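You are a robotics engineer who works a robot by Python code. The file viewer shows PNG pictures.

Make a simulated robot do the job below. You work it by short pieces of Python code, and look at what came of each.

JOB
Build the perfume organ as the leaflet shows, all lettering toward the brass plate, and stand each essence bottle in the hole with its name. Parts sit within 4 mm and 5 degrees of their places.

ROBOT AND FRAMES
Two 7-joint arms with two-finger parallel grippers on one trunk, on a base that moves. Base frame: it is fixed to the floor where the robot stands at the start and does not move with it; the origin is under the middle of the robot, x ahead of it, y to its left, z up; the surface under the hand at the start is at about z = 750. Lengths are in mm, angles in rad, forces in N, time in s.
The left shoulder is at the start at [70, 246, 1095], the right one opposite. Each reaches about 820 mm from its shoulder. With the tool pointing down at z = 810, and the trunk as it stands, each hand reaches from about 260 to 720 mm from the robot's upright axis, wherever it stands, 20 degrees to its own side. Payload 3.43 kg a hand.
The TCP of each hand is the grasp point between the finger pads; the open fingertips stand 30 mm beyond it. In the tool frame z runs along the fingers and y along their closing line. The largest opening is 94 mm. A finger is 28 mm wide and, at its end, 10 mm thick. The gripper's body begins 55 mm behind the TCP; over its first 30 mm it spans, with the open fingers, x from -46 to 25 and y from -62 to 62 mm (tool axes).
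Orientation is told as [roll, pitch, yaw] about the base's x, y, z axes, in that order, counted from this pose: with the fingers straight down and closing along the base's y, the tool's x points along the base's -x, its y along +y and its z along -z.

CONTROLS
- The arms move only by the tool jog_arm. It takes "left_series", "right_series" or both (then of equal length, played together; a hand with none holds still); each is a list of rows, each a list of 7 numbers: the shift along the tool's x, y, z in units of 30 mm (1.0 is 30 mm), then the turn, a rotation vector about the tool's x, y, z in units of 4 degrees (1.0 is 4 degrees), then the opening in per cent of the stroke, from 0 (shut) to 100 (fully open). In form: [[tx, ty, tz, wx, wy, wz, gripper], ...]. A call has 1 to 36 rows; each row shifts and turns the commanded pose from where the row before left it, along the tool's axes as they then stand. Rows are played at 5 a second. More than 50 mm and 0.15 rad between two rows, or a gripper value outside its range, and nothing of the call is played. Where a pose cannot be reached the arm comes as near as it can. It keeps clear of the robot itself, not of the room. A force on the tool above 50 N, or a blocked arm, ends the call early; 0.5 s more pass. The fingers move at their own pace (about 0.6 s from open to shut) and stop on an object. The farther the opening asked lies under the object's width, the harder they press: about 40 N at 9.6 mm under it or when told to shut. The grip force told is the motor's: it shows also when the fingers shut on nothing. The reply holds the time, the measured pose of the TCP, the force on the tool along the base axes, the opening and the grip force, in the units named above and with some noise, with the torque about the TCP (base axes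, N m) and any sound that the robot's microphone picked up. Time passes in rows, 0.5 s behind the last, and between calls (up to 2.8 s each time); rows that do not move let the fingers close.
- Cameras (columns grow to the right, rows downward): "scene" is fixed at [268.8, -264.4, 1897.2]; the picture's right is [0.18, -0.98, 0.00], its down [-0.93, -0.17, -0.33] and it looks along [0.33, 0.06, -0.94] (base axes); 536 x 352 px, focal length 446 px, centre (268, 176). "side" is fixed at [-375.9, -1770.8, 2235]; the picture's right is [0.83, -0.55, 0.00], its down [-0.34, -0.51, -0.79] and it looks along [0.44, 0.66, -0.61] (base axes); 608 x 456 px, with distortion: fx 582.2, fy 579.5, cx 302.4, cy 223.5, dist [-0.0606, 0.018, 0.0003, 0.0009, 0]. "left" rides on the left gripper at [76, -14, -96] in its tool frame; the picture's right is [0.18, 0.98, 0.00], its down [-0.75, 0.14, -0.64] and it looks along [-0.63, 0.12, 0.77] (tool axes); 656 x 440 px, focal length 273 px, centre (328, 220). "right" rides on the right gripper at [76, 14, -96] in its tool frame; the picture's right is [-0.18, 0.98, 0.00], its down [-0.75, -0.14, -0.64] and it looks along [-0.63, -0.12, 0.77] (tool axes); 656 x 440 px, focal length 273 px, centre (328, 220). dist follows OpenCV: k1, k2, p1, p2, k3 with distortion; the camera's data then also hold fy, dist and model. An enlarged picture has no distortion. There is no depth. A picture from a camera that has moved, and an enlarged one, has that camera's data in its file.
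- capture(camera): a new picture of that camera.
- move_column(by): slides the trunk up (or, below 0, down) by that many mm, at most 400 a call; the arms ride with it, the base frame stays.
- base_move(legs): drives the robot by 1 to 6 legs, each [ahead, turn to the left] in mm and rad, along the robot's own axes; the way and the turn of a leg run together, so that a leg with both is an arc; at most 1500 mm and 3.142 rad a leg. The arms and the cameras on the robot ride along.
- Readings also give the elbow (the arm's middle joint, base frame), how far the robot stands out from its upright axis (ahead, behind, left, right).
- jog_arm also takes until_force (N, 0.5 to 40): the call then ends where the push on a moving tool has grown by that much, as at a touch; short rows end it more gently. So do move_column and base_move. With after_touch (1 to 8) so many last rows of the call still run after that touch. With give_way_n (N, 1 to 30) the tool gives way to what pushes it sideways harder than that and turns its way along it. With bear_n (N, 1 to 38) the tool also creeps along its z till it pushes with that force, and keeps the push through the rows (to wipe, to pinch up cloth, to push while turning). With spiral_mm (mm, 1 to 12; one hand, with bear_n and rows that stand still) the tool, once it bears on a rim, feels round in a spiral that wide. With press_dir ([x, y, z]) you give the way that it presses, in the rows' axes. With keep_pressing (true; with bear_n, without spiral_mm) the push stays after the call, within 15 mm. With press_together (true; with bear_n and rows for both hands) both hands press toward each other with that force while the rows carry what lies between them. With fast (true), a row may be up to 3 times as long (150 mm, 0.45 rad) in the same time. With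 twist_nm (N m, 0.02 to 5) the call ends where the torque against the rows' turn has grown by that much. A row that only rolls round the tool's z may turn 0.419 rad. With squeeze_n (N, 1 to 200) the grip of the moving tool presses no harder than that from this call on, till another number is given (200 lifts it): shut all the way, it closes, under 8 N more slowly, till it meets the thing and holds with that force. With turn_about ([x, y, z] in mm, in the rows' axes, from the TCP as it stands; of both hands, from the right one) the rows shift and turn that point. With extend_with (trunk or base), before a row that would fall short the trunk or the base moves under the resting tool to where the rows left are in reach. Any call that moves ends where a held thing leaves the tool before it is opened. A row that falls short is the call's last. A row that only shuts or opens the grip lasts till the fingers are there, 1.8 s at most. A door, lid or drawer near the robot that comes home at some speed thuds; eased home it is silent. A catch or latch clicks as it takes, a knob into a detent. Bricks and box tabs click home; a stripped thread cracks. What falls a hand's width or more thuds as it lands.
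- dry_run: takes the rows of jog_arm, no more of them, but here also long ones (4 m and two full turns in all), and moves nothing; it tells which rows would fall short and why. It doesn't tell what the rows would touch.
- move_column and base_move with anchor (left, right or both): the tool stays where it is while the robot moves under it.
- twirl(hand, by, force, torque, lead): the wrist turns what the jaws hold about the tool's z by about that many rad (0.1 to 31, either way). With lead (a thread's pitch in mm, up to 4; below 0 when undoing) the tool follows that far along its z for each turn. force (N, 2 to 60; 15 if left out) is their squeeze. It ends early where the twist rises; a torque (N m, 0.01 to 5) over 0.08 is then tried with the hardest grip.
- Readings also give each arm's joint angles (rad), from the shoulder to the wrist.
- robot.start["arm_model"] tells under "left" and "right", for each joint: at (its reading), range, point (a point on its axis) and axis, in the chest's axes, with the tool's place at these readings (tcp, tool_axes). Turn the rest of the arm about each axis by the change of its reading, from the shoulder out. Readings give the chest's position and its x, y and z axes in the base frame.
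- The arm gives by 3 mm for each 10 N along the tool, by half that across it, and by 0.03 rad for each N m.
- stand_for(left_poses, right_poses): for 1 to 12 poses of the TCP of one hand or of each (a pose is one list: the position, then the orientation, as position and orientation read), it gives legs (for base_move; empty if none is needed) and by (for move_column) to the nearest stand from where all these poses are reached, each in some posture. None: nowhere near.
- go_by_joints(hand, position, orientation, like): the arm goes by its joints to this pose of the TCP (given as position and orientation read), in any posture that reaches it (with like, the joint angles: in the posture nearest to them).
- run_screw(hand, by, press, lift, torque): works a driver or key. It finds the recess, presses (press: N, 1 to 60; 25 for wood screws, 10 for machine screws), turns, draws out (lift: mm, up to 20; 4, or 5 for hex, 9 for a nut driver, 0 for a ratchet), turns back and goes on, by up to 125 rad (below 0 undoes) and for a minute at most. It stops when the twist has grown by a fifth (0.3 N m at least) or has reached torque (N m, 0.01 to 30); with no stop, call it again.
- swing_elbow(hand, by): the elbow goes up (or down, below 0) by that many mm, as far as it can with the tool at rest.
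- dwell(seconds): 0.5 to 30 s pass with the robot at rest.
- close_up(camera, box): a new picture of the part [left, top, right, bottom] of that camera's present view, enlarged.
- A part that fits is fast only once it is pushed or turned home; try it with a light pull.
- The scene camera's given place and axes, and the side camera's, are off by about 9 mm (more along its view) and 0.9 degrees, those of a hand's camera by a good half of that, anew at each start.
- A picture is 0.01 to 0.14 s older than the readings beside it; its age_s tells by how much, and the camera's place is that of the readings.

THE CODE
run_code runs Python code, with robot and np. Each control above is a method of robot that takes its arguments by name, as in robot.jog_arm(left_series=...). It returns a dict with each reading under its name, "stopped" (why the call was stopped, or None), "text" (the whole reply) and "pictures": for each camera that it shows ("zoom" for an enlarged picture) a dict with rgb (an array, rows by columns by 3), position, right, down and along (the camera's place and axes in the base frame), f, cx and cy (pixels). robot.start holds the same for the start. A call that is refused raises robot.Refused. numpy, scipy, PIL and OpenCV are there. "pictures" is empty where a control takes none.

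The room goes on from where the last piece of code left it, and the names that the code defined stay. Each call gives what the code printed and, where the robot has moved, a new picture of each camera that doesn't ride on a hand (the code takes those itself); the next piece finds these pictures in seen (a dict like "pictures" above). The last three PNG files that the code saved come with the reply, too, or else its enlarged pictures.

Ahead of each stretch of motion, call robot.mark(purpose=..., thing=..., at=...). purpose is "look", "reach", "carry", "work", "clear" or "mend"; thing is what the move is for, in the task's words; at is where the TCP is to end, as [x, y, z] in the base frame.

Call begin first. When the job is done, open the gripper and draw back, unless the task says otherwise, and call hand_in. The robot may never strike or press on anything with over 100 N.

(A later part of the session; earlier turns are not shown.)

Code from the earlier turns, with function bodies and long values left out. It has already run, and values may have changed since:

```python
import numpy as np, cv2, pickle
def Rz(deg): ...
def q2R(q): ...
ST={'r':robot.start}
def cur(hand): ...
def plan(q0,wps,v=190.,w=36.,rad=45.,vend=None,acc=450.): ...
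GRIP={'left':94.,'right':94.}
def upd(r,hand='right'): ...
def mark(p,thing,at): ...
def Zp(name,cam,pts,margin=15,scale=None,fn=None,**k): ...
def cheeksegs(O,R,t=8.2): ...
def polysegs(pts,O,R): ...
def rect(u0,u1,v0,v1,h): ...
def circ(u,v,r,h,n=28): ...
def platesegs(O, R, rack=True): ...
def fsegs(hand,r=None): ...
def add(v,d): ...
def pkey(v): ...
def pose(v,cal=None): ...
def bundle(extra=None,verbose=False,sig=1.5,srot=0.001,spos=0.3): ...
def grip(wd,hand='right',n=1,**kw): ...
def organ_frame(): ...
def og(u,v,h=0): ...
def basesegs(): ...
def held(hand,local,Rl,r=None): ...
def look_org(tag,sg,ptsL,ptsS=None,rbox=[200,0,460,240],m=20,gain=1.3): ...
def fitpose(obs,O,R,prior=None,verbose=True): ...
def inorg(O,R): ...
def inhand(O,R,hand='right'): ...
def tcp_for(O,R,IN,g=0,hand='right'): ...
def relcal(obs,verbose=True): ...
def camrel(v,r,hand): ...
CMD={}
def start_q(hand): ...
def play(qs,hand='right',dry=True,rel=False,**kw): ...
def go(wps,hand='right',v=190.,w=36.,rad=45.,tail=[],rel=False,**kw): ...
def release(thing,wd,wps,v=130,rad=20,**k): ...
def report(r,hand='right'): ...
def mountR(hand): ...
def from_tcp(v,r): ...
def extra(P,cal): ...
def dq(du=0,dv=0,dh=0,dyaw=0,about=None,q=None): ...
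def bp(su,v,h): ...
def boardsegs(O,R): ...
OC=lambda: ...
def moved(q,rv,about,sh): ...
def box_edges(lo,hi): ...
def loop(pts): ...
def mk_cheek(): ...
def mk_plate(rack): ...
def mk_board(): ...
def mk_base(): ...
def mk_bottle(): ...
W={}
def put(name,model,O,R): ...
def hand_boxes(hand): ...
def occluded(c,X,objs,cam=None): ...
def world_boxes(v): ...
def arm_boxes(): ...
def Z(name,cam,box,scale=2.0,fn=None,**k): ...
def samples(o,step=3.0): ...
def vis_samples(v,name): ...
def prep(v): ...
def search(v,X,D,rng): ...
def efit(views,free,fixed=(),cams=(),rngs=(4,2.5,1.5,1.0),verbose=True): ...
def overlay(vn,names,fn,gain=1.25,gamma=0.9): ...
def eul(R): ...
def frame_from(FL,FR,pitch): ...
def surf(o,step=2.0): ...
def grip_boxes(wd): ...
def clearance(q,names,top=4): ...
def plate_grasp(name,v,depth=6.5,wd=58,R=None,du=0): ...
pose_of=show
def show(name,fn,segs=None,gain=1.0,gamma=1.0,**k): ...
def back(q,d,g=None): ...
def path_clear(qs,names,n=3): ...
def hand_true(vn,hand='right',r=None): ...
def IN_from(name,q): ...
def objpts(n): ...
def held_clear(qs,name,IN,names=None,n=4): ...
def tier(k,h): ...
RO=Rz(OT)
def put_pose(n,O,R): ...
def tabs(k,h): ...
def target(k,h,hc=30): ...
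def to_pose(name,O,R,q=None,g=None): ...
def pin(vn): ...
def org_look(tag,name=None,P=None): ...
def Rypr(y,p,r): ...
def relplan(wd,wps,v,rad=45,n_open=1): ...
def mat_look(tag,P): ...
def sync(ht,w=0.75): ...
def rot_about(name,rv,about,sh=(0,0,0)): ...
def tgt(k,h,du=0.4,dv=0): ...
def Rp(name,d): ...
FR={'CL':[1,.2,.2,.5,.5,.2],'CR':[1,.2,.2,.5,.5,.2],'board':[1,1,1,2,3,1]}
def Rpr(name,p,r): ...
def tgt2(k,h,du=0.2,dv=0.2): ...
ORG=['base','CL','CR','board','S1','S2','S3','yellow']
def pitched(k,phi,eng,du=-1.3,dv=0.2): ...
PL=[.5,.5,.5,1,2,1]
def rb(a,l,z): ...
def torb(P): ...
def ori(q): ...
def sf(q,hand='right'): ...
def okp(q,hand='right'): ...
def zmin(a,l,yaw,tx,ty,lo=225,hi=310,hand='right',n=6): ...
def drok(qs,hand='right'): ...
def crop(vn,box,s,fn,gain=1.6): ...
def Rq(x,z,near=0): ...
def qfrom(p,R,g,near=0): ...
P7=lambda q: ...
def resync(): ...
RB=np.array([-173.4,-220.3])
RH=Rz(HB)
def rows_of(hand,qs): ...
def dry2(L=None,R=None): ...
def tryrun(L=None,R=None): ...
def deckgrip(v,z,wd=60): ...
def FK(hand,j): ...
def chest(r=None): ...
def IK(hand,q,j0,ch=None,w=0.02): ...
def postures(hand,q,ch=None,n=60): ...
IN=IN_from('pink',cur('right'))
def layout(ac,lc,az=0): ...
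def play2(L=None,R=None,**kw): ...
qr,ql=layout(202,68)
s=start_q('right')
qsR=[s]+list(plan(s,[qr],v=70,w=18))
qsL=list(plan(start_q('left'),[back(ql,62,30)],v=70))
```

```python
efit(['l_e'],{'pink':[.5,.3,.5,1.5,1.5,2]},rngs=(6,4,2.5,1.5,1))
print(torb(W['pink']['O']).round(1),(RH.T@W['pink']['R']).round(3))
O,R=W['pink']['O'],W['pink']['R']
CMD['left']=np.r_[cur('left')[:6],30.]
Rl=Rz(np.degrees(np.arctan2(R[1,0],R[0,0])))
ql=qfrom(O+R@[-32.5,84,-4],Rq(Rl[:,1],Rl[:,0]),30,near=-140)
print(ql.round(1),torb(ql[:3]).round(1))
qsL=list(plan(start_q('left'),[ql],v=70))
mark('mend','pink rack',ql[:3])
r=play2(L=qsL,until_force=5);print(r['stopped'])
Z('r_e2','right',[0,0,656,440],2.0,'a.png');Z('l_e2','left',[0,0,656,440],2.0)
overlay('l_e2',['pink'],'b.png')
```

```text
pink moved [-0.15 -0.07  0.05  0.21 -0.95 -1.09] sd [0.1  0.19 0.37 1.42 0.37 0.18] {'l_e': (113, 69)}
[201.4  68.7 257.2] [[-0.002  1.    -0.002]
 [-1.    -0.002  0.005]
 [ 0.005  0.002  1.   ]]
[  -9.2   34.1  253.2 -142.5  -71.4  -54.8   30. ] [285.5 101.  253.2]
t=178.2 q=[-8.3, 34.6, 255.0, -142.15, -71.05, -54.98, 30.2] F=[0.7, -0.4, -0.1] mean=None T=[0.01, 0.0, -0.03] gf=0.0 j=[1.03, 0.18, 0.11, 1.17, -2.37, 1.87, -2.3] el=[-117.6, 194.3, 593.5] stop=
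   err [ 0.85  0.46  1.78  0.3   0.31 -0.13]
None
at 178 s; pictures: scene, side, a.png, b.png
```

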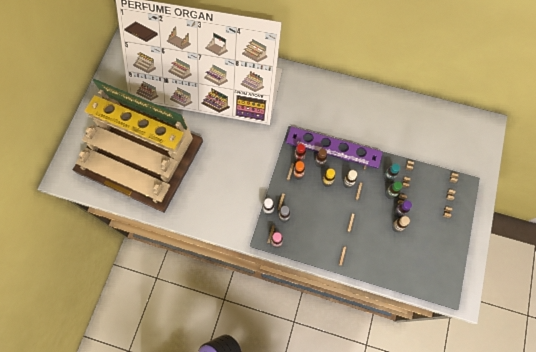

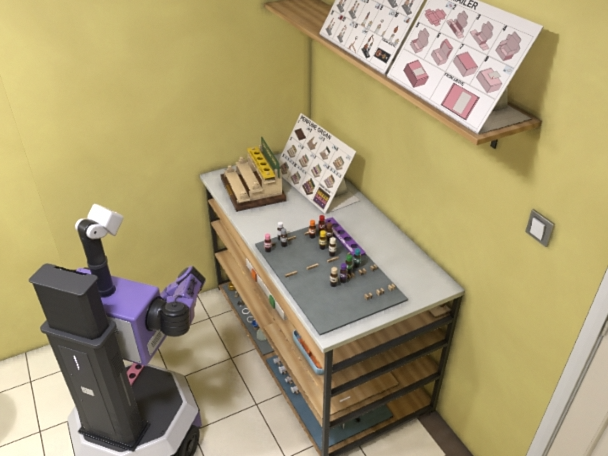

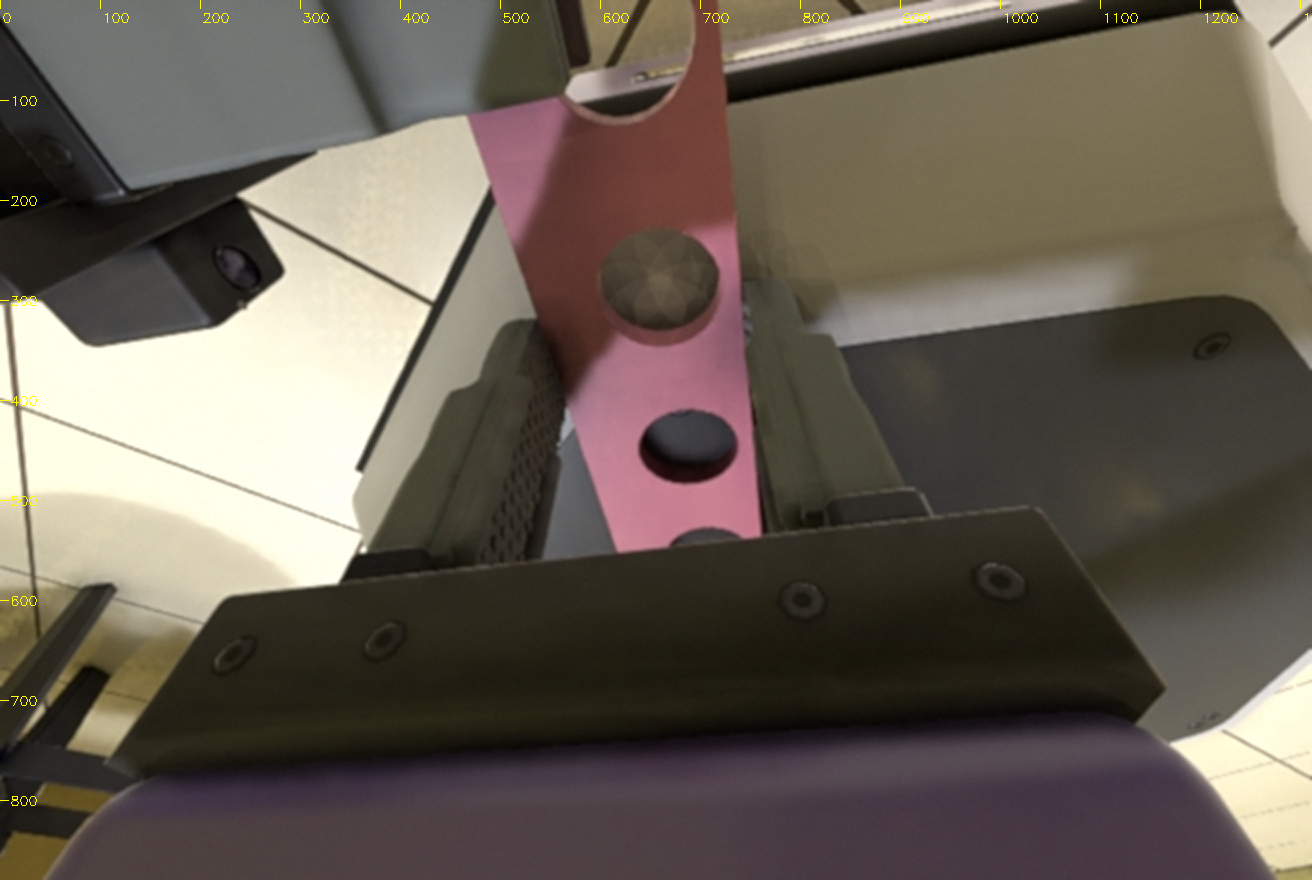

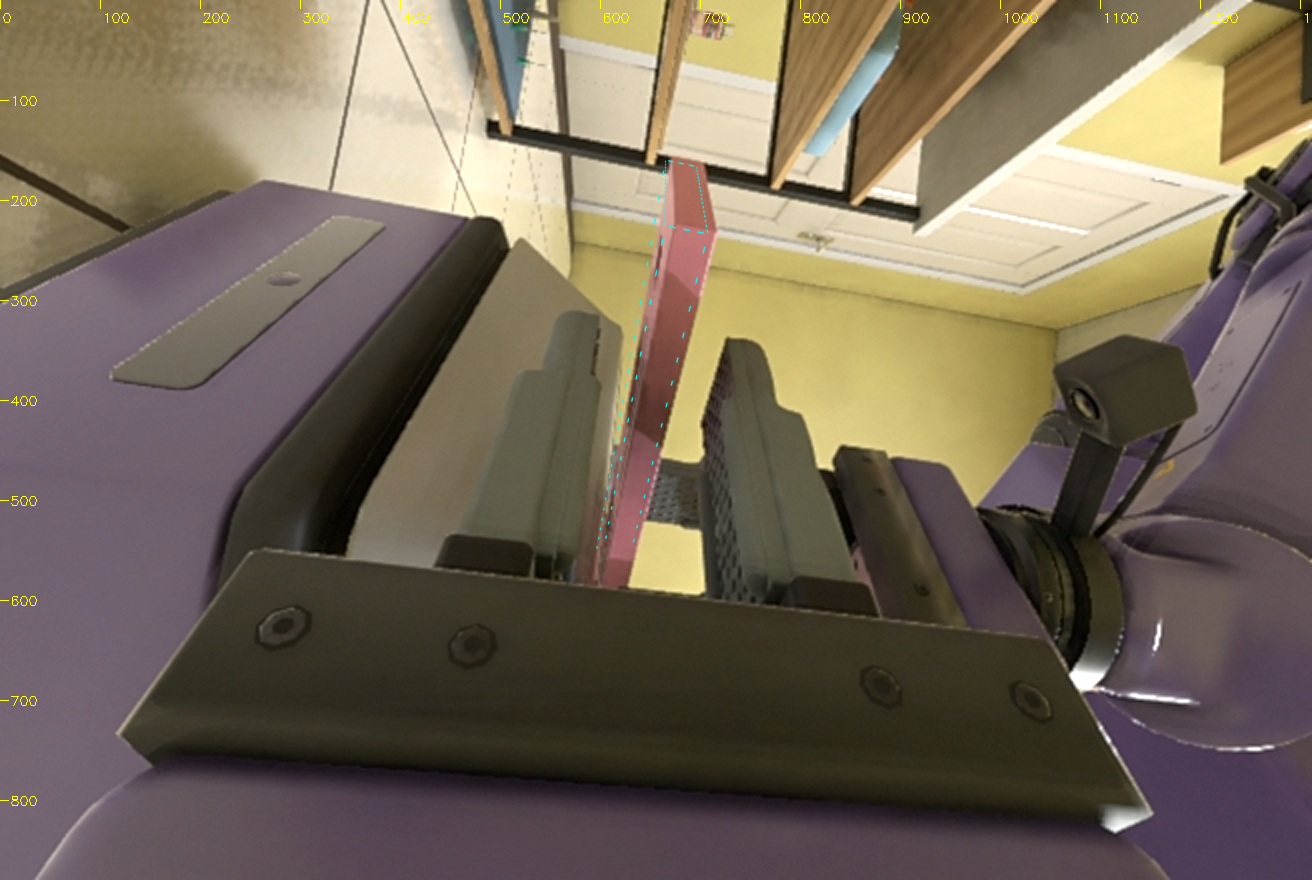

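```python
grip(0,hand='left',squeeze_n=200)
Z('r_e3','right',[0,0,656,440],2.0);Z('l_e3','left',[0,0,656,440],2.0)
efit(['r_e3','l_e3'],{'pink':[1,1,1,2,2,2]},cams=('r_e3',),rngs=(4,2.5,1.5,1))
INL=IN_from('pink',cur('left'));print(INL[0].round(1),INL[1].round(3))
overlay('r_e3',['pink'],'a.png');overlay('l_e3',['pink'],'b.png')
# from here on the model's top is the lettered face
FL=np.diag([1,-1,-1.])
INL=(INL[0]+INL[1]@[0,0,-8],INL[1]@FL);print(INL[0].round(1),INL[1].round(3))
def here(q,dz=-330):
    """a pose meant for the old stand and trunk height, as it lies relative to the robot now"""
    M=RH@Rz(-np.degrees(0.662));p=np.r_[RB,0]+M@(q[:3]-[111,0.2,0])+[0,0,dz]
    return qfrom(p,M@q2R(q),q[6],near=q[3])
def tcpL(O,R,g=0,near=76):
    Rt=R@INL[1].T;return qfrom(O-Rt@INL[0],Rt,g,near)
finL=tcpL(*tgt2(1,36.0));print(finL.round(1),inorg(finL[:3],RO)[0])
preL=finL.copy();preL[:3]+=RO@[-130,0,60];print(preL.round(1),here(preL).round(1),torb(here(preL)[:3]).round(0),start_q('left').round(1))
```

```text
t=178.8 q=[-8.3, 34.8, 254.8, -142.15, -71.14, -55.05, 7.1] F=[-0.9, -0.5, 0.4] mean=[-0.15, -0.32, -0.31] T=[0.02, -0.07, 0.01] gf=39.6 j=[1.03, 0.18, 0.11, 1.17, -2.37, 1.87, -2.3] el=[-117.6, 194.3, 593.5] stop=
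pink moved [ 0.38  0.16  0.21 -0.14  1.16  0.95] sd [0.32 0.36 0.26 1.18 0.4  0.69] {'r_e3': (124, 93), 'l_e3': (58, 84)}
 cam right [-0.01 -0.01  0.03] [ 0.2 -0.1 -0.1]
[-84.    3.2  32.1] [[ 0.     1.    -0.011]
 [ 0.004  0.011  1.   ]
 [ 1.    -0.001 -0.004]]
[-83.9  -4.8  32.1] [[ 0.    -1.     0.011]
 [ 0.004 -0.011 -1.   ]
 [ 1.     0.001  0.004]]
[599.1 114.4 854.5  77.  -21.3 -87.7   0. ] [ 55.41 -84.25  79.13]
[472.8 145.5 914.5  77.  -21.3 -87.7   0. ] [189.1 -76.6 584.5  76.7 -21.7 -87.6   0. ] [ 375. -108.  585.] [  -9.2   34.1  253.2 -142.5  -71.4  -54.8    0. ]
at 179 s; pictures: scene, side, a.png, b.png
```

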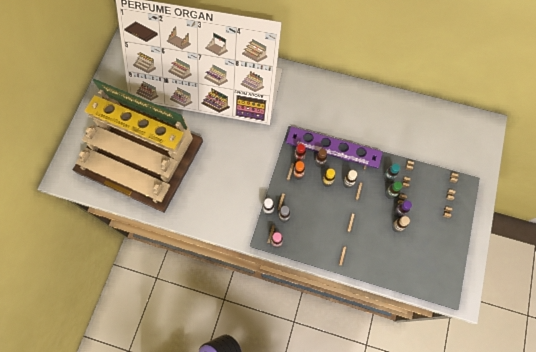

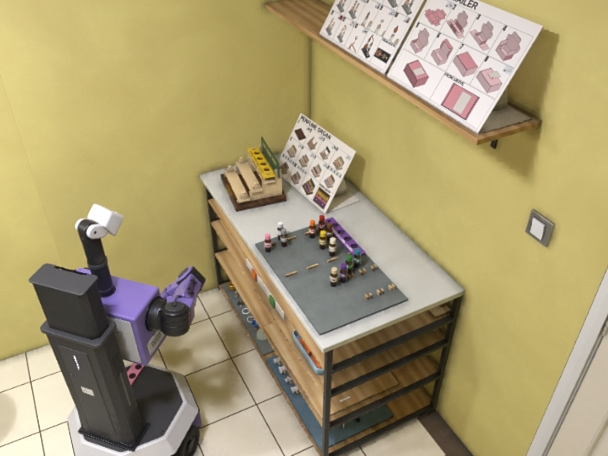

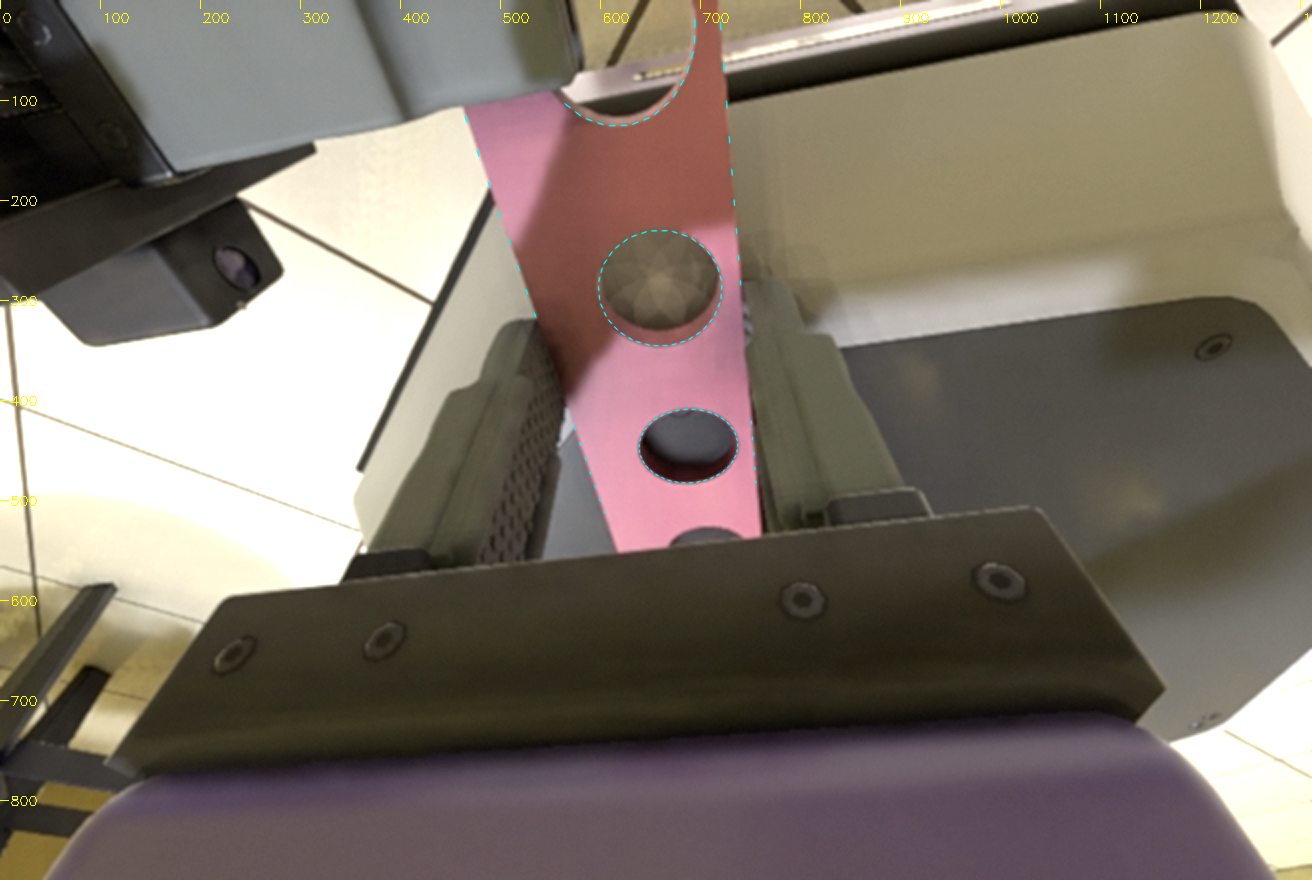

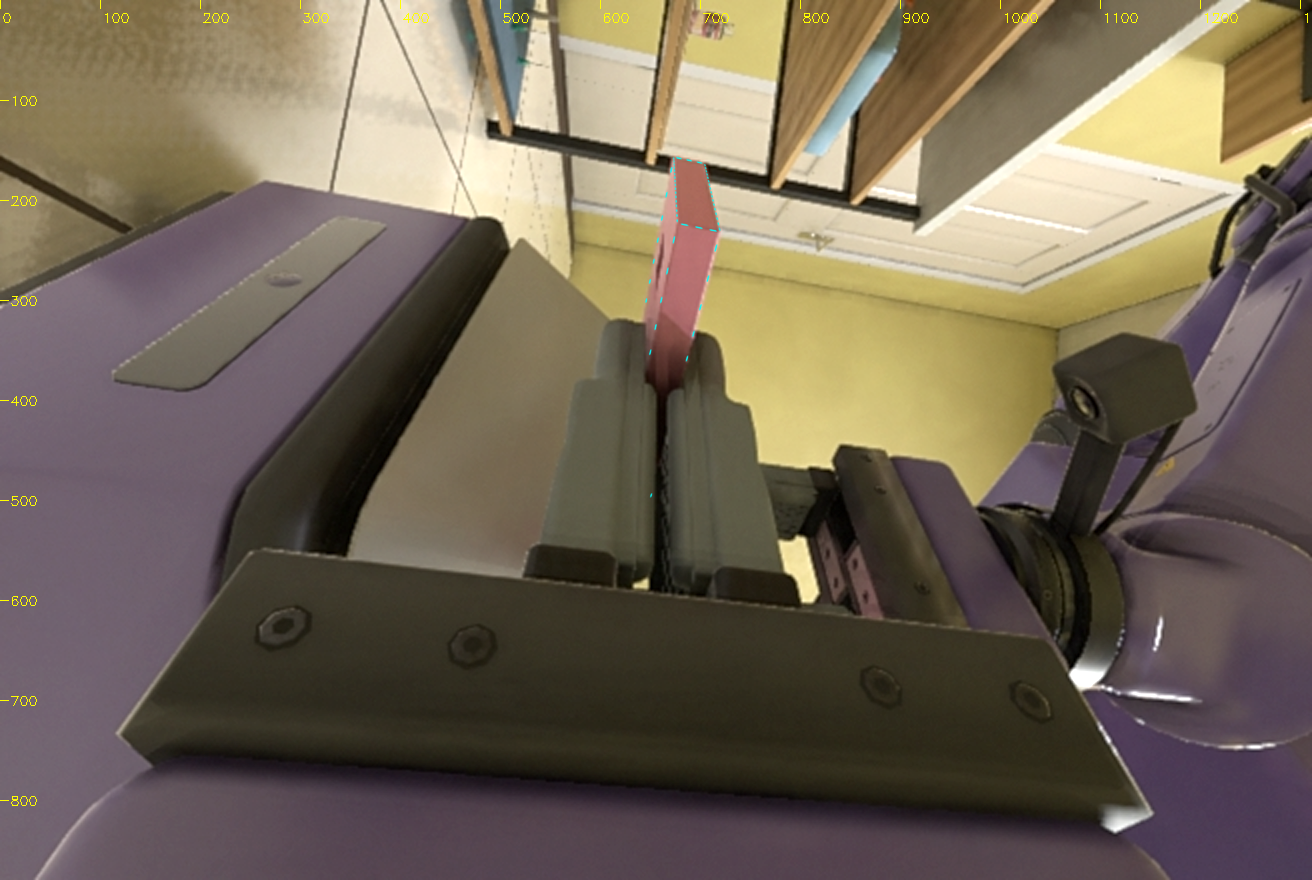

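```python
mark('mend','pink rack',cur('left')[:3]+[0,0,330])
q=start_q('right');q[6]=64;q2=q.copy();q2[2]+=14
play2(R=[q,q2],squeeze_n=200)
r=robot.move_column(by=330);upd(r,'left');print(r['text'])
resync()
Z('l_e4','left',[0,0,656,440],2.0)
put_pose('pink',*held('left',*INL))
overlay('l_e4',['pink'],'a.png')
RB=np.array(ST['r']['robot x, y, heading'][:2])
tL=here(preL,0);parkR=here(np.array([650,-230,1010,80,0,0,58.]),0)
r0=start_q('right');r1=r0.copy();r1[:3]=rb(225,20,660)
r2=np.array([*rb(360,-260,800),150,0,0,58.])
qsR=list(plan(r0,[r1,r2,parkR],v=[120,220,220],w=38))
l0=start_q('left');l1=l0.copy();l1[:3]=rb(390,95,620)
l2=0.5*(l0+tL);l2[:3]=rb(430,30,770)
qsL=[l0]*7+list(plan(l0,[l1,l2,tL],v=[120,150,150],w=38))
print(len(qsR),len(qsL),tL.round(1),parkR.round(1))
print(tryrun(R=qsR));print(tryrun(L=qsL[:36],R=qsR))
```

```text
t=180.1 q=[-48.7, -38.6, 298.1, 218.25, -0.1, 0.22, 63.7] F=[0.0, -0.1, 0.8] mean=None T=[0.04, 0.0, 0.03] gf=0.0 j=[1.39, -0.22, 0.83, 1.78, -1.65, -1.1, -0.67] el=[198.6, -136.0, 693.2] stop=
   err [-0.09 -0.38 -0.4   0.22 -0.1   0.22]
t=184.7 q=[-9.8, 33.2, 583.6, -142.27, -71.16, -54.84, 7.1] F=[0.2, -0.2, -0.3] mean=None T=[0.03, -0.04, 0.02] gf=40.1 j=[1.02, 0.17, 0.09, 1.17, -2.36, 1.88, -2.3] el=[-111.1, 192.0, 918.7] stop=
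clock: 184.7
left_position: [-9.8, 33.2, 583.6]
left_orientation: [1.568, -0.002, -2.485]
left_ft_force: [0.2, -0.2, -0.3]
left_wrist_torque: [0.03, -0.04, 0.02]
left_grip_width: 7.1
left_finger_force: 40.1
left_joint angles: [1.025, 0.168, 0.093, 1.168, -2.361, 1.88, -2.304]
left_elbow: [-111.1, 192.0, 918.7]
right_position: [-49.5, -37.6, 626.5]
right_orientation: [-0.001, -0.004, -2.474]
right_ft_force: [0.2, -0.7, -0.4]
right_wrist_torque: [-0.03, 0.04, 0.01]
right_grip_width: 63.7
right_finger_force: 0.0
right_joint angles: [1.379, -0.213, 0.833, 1.772, -1.655, -1.112, -0.67]
right_elbow: [193.4, -141.4, 1021.2]
trunk travel left (down, up): [-675.0, 165.0]
robot x, y, heading: [-173.4, -220.3, 0.657]
stands out: [404.0, 272.0, 347.0, 311.0]
chest position: [-171.5, -219.1, 1092.8]
chest axes: [[0.7911, 0.6117, -0.0003], [-0.6117, 0.7911, -0.0001], [0.0001, 0.0002, 1.0]]
23 42 [189.1 -76.6 914.5  76.7 -21.7 -87.6   0. ] [ 364.6 -452.9 1010.    79.7    0.     0.    58. ]
every row is in reach
every row is in reach
at 185 s; pictures: scene, side, a.png
```

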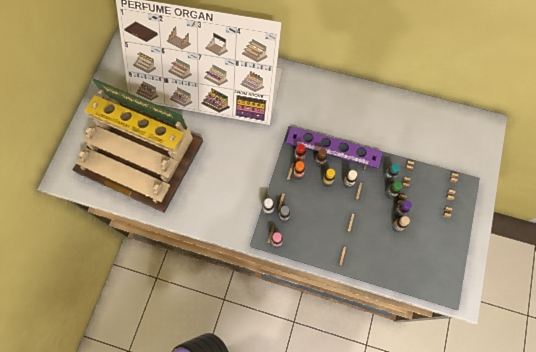

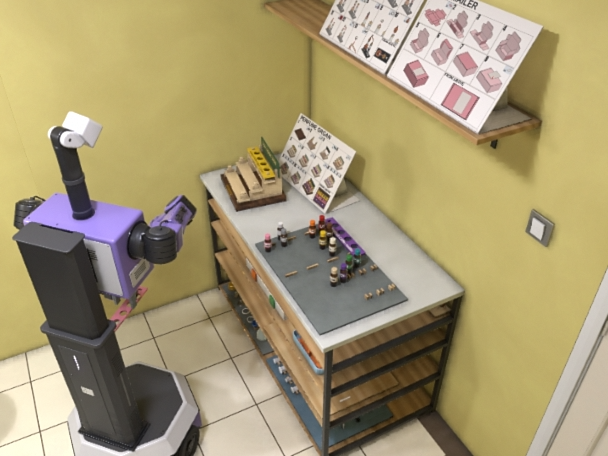

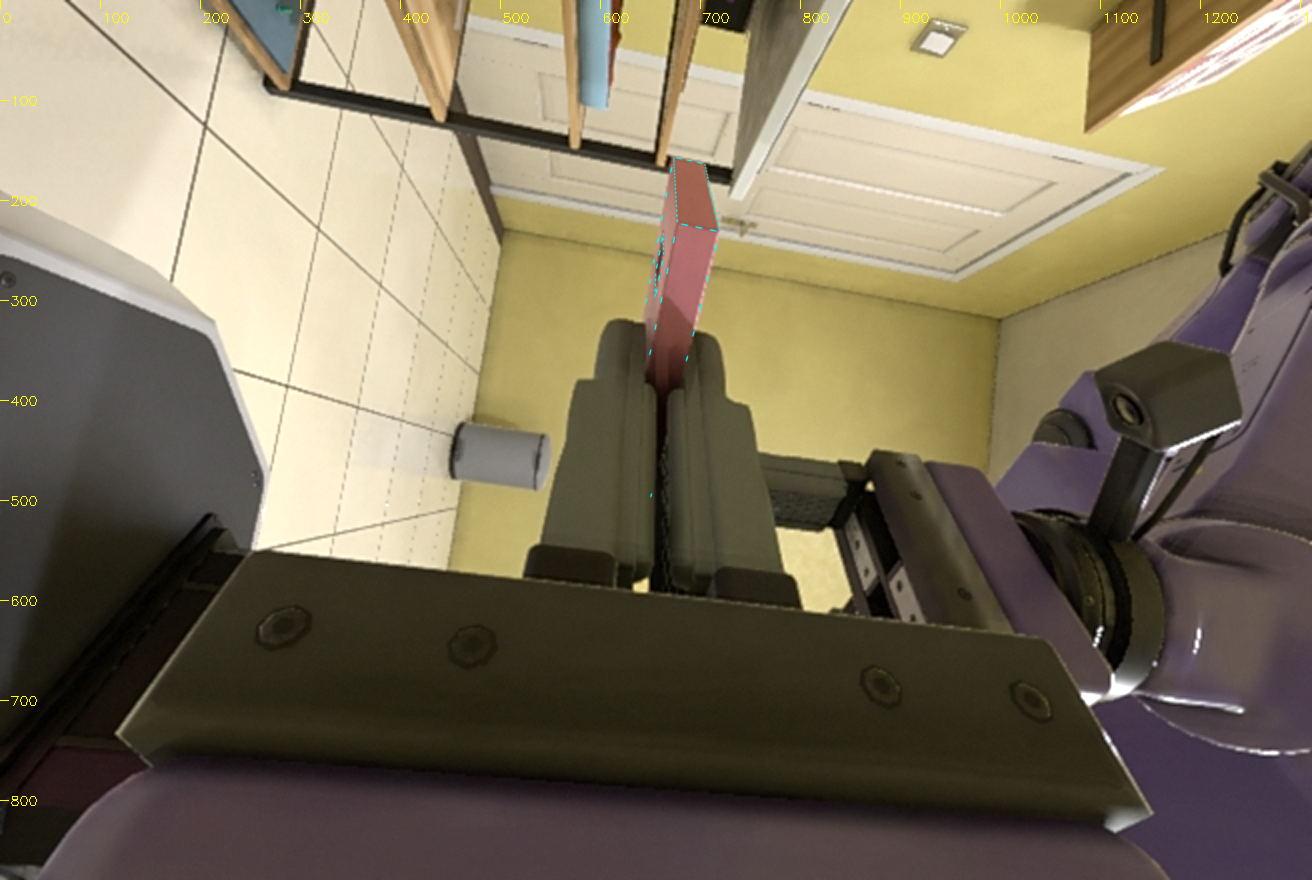

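```python
mark('mend','pink rack',parkR[:3])
r=play2(R=qsR)
if r['right_elbow'][2]<1280:
    r=robot.swing_elbow(hand='right',by=float(1335-r['right_elbow'][2]));upd(r)
print(torb(r['right_elbow']).round(0))
qsL=list(plan(l0,[l1,l2,tL],v=[120,150,150],w=39))
print(len(qsL),tryrun(L=qsL[:36]))
tips=np.array([torb(q[:3]+q2R(q)@(INL[0]+INL[1]@[0,130,0])) for q in qsL]);print(tips[::3].round(0))
```

```text
t=189.9 q=[364.1, -453.5, 1011.1, 79.76, -0.03, -0.17, 58.2] F=[0.6, 0.2, -0.1] mean=None T=[0.01, -0.04, -0.03] gf=0.1 j=[1.85, 2.02, 1.71, 2.13, -0.42, -2.57, 0.43] el=[126.3, -647.1, 1072.5] stop=
   err [-0.46 -0.58  1.1   0.01 -0.03 -0.17]
t=192.1 q=[364.6, -452.0, 1013.7, 79.93, -0.21, -0.2, 58.2] F=[0.0, -0.3, 0.4] mean=None T=[-0.02, -0.02, -0.02] gf=0.0 j=[0.52, 2.56, 2.38, 2.13, -0.43, -1.42, -0.54] el=[68.1, -569.8, 1305.0] stop=
   {'right hand out of reach, approached as far as the arm can': 'row 1'}
[ -22. -424. 1305.]
34 every row is in reach
[[  79.   68.  581.]
 [ 145.   64.  606.]
 [ 193.   37.  703.]
 [ 234.    9.  795.]
 [ 294.  -13.  876.]
 [ 366.  -23.  938.]
 [ 439.  -23.  981.]
 [ 497.  -18. 1001.]
 [ 539.   -9. 1001.]
 [ 564.    2.  983.]
 [ 571.    7.  951.]
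 [ 562.    0.  919.]]
at 192 s; pictures: scene, side
```

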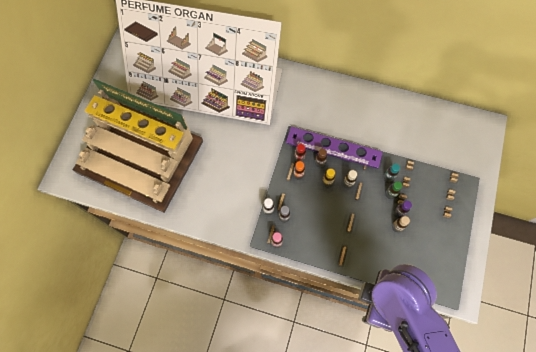

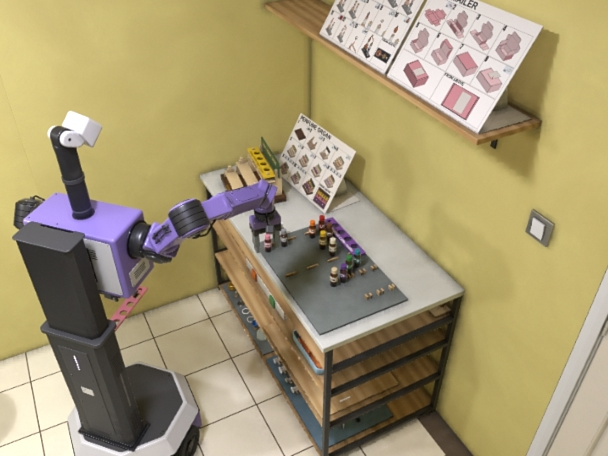

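```python
jp,e=IK('right',parkR,np.array([2.7,0.1,-0.9,2.0,0.6,-1.0,-1.6]));print(jp.round(2),e)
mark('mend','pink rack',parkR[:3])
r=robot.go_by_joints(hand='right',position=[float(x) for x in parkR[:3]],orientation=ori(parkR),like=[float(x) for x in jp])
upd(r);CMD['right']=parkR.copy()
mark('mend','pink rack',tL[:3])
r=play2(L=qsL)
print(torb(r['left_elbow']).round(0),r['stands out'])
put_pose('pink',*held('left',*INL))
Z('l_e5','left',[0,0,656,440],2.0);overlay('l_e5',['pink'],'a.png')
Zp('sd_e5','side',[W['pink']['O']+W['pink']['R']@[u,v,h] for u in (-60,25) for v in (-140,140) for h in (-30,30)],10);overlay('sd_e5',['pink'],'b.png')
```

```text
[ 2.89 -0.06 -0.99  2.13  0.6  -1.11 -1.59] 5.803329820235539e-05
t=199.1 q=[366.3, -453.1, 1010.0, 79.87, -0.16, 0.09, 58.2] F=[-0.4, 0.1, 0.9] mean=None T=[0.02, 0.0, -0.02] gf=0.1 j=[2.88, -0.08, -1.0, 2.13, 0.62, -1.11, -1.6] el=[110.7, -318.5, 1369.1] stop=
t=206.5 q=[190.0, -78.0, 917.1, 76.55, -22.13, -87.49, 7.1] F=[-0.5, 0.8, -0.2] mean=None T=[-0.06, 0.02, -0.02] gf=40.1 j=[1.96, -0.02, 0.71, 2.23, -0.97, 1.67, 0.44] el=[-33.1, 168.0, 1182.2] stop=
   err [ 0.92 -1.4   2.55 -0.17 -0.46  0.07]
[ 348.  222. 1182.] [417.0, 272.0, 312.0, 575.0]
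at 207 s; pictures: scene, side, a.png, b.png
```

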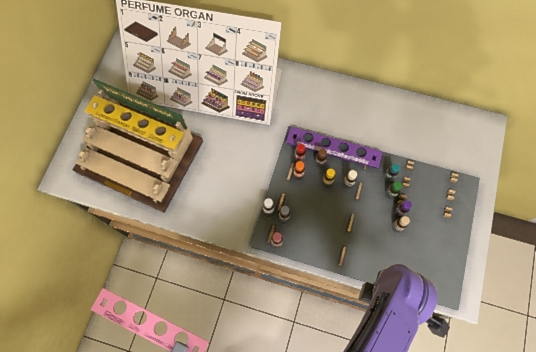

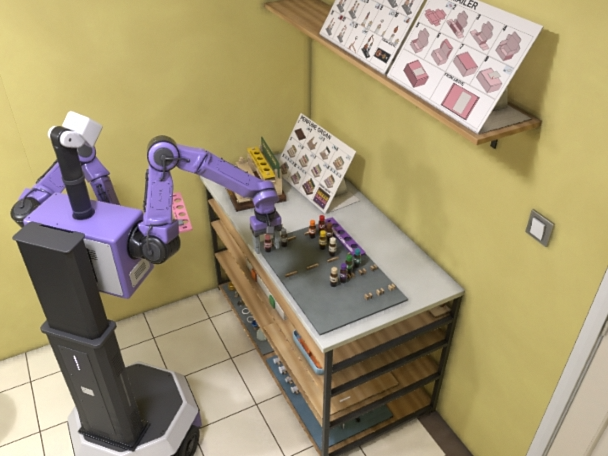

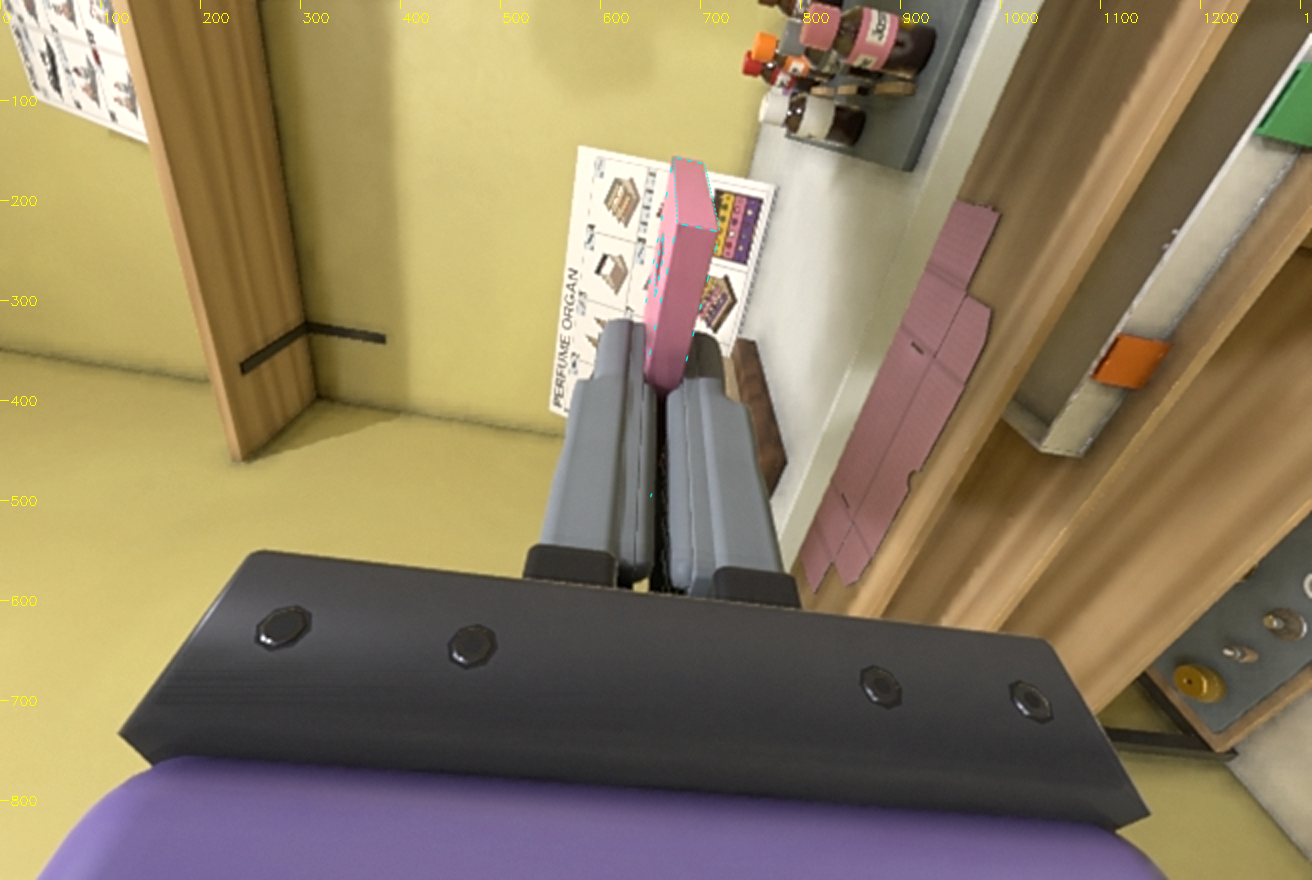

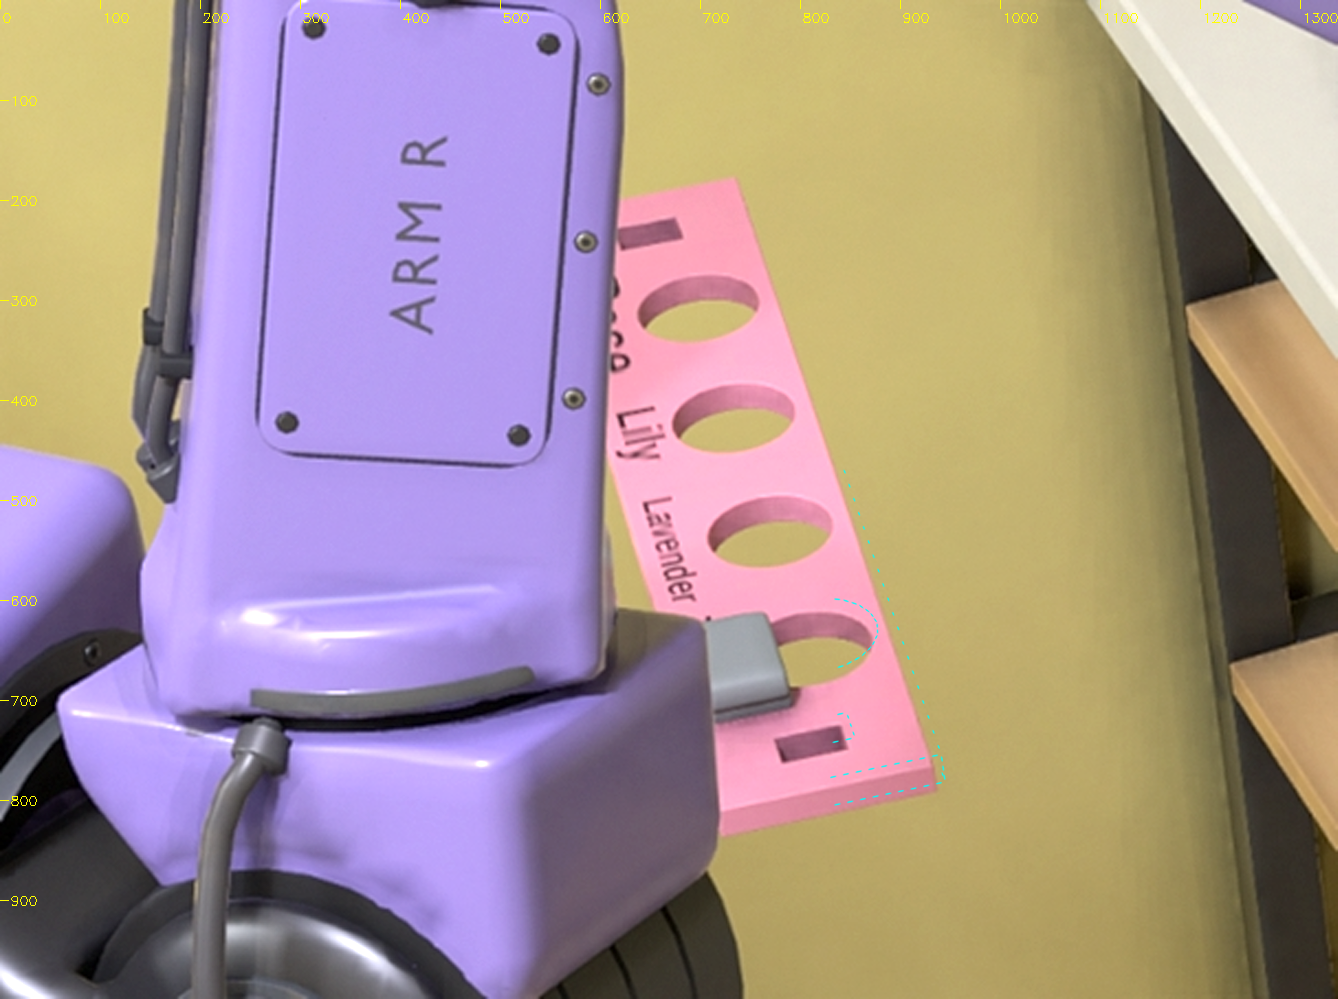

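```python
mark('mend','pink rack',[465,113,917])
r=robot.base_move(legs=[[171,-0.118],[171,0.121]]);upd(r,'left');print(r['text'])
resync();GRIP['left']=0.
RB=np.array(r['robot x, y, heading'][:2]);HB=np.degrees(r['robot x, y, heading'][2]);RH=Rz(HB)
put_pose('pink',*held('left',*INL))
PT2=[og(u,v,h) for u in (-70,200) for v in (-165,140) for h in (0,170)]
Zp('sc_q','scene',PT2,10);Zp('sd_q','side',PT2,10);Z('l_q','left',[0,0,656,440],2.0);Z('r_q','right',[0,0,656,440],2.0)
efit(['sc_q','sd_q'],{'yellow':PL,'S3':PL,'S2':PL,'S1':PL,**FR,'base':[.05,.05,.3,1,1,.1]},verbose=False)
for n in ('base','S1','S2','S3','yellow','CL','CR','board'):pose_of(n)
efit(['sc_q','sd_q'],{'pink':[1,1,1,3,3,3]},fixed=ORG,rngs=(6,4,2.5,1.5,1))
pose_of('pink')
overlay('sc_q',['pink','CL','CR','base','S2','yellow'],'a.png');overlay('sd_q',['pink','CL','CR','base','S2','yellow'],'b.png');overlay('l_q',['pink','CL','CR','base','S2','yellow'],'c.png')
```

```text
t=209.7 q=[472.5, 121.1, 916.0, 76.89, -21.27, -87.76, 7.1] F=[-0.8, -0.3, 0.1] mean=None T=[-0.03, 0.07, 0.01] gf=39.8 j=[1.96, -0.02, 0.71, 2.23, -0.97, 1.67, 0.44] el=[249.4, 363.6, 1180.9] stop=
clock: 209.7
left_position: [472.5, 121.1, 916.0]
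left_orientation: [-1.576, 0.009, 1.333]
left_ft_force: [-0.8, -0.3, 0.1]
left_wrist_torque: [-0.03, 0.07, 0.01]
left_grip_width: 7.1
left_finger_force: 39.8
left_joint angles: [1.958, -0.019, 0.709, 2.231, -0.969, 1.672, 0.44]
left_elbow: [249.4, 363.6, 1180.9]
right_position: [649.7, -253.3, 1010.5]
right_orientation: [0.001, 0.006, 1.404]
right_ft_force: [0.9, 0.2, -0.9]
right_wrist_torque: [0.04, -0.01, -0.03]
right_grip_width: 58.2
right_finger_force: 0.1
right_joint angles: [2.878, -0.075, -1.002, 2.131, 0.621, -1.117, -1.6]
right_elbow: [392.6, -120.8, 1370.7]
trunk travel left (down, up): [-675.0, 165.0]
robot x, y, heading: [114.6, -25.0, 0.665]
stands out: [416.0, 272.0, 312.0, 575.0]
chest position: [112.2, -25.7, 1093.9]
chest axes: [[0.7852, 0.6193, 0.0008], [-0.6193, 0.7852, 0.0002], [-0.0005, -0.0006, 1.0]]
base (array([0.13, 0.37, 0.01]), array([-0.01, -0.01,  0.08]))
S1 (array([29.76, -0.61, 20.78]), array([ 0.14, -0.65, -0.17]))
S2 (array([87.47, -0.66, 56.28]), array([ 0.1 , -0.63,  0.09]))
S3 (array([145.72,  -0.43,  91.04]), array([-0.11,  1.1 , -0.18]))
yellow (array([145.62,  -0.51, 117.65]), array([ 0.  , -0.04,  0.09]))
CL (array([ -0.43, 111.8 , -16.27]), array([ 0.39, -0.41, -0.1 ]))
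CR (array([  -0.02, -112.6 ,  -16.57]), array([ 0.52, -0.33, -0.28]))
board (array([190.16,  -1.18, 167.3 ]), array([-0.02, -0.71, -0.11]))
pink moved [-0.66 -0.61 -0.35 -1.12 -1.17 -0.71] sd [0.25 0.64 0.09 0.3  1.14 2.21] {'sc_q': (205, 82)}
pink (array([-38.44, -25.11, 144.05]), array([-0.55, -0.71, -0.15]))
at 210 s; pictures: scene, side, a.png, b.png, c.png
```

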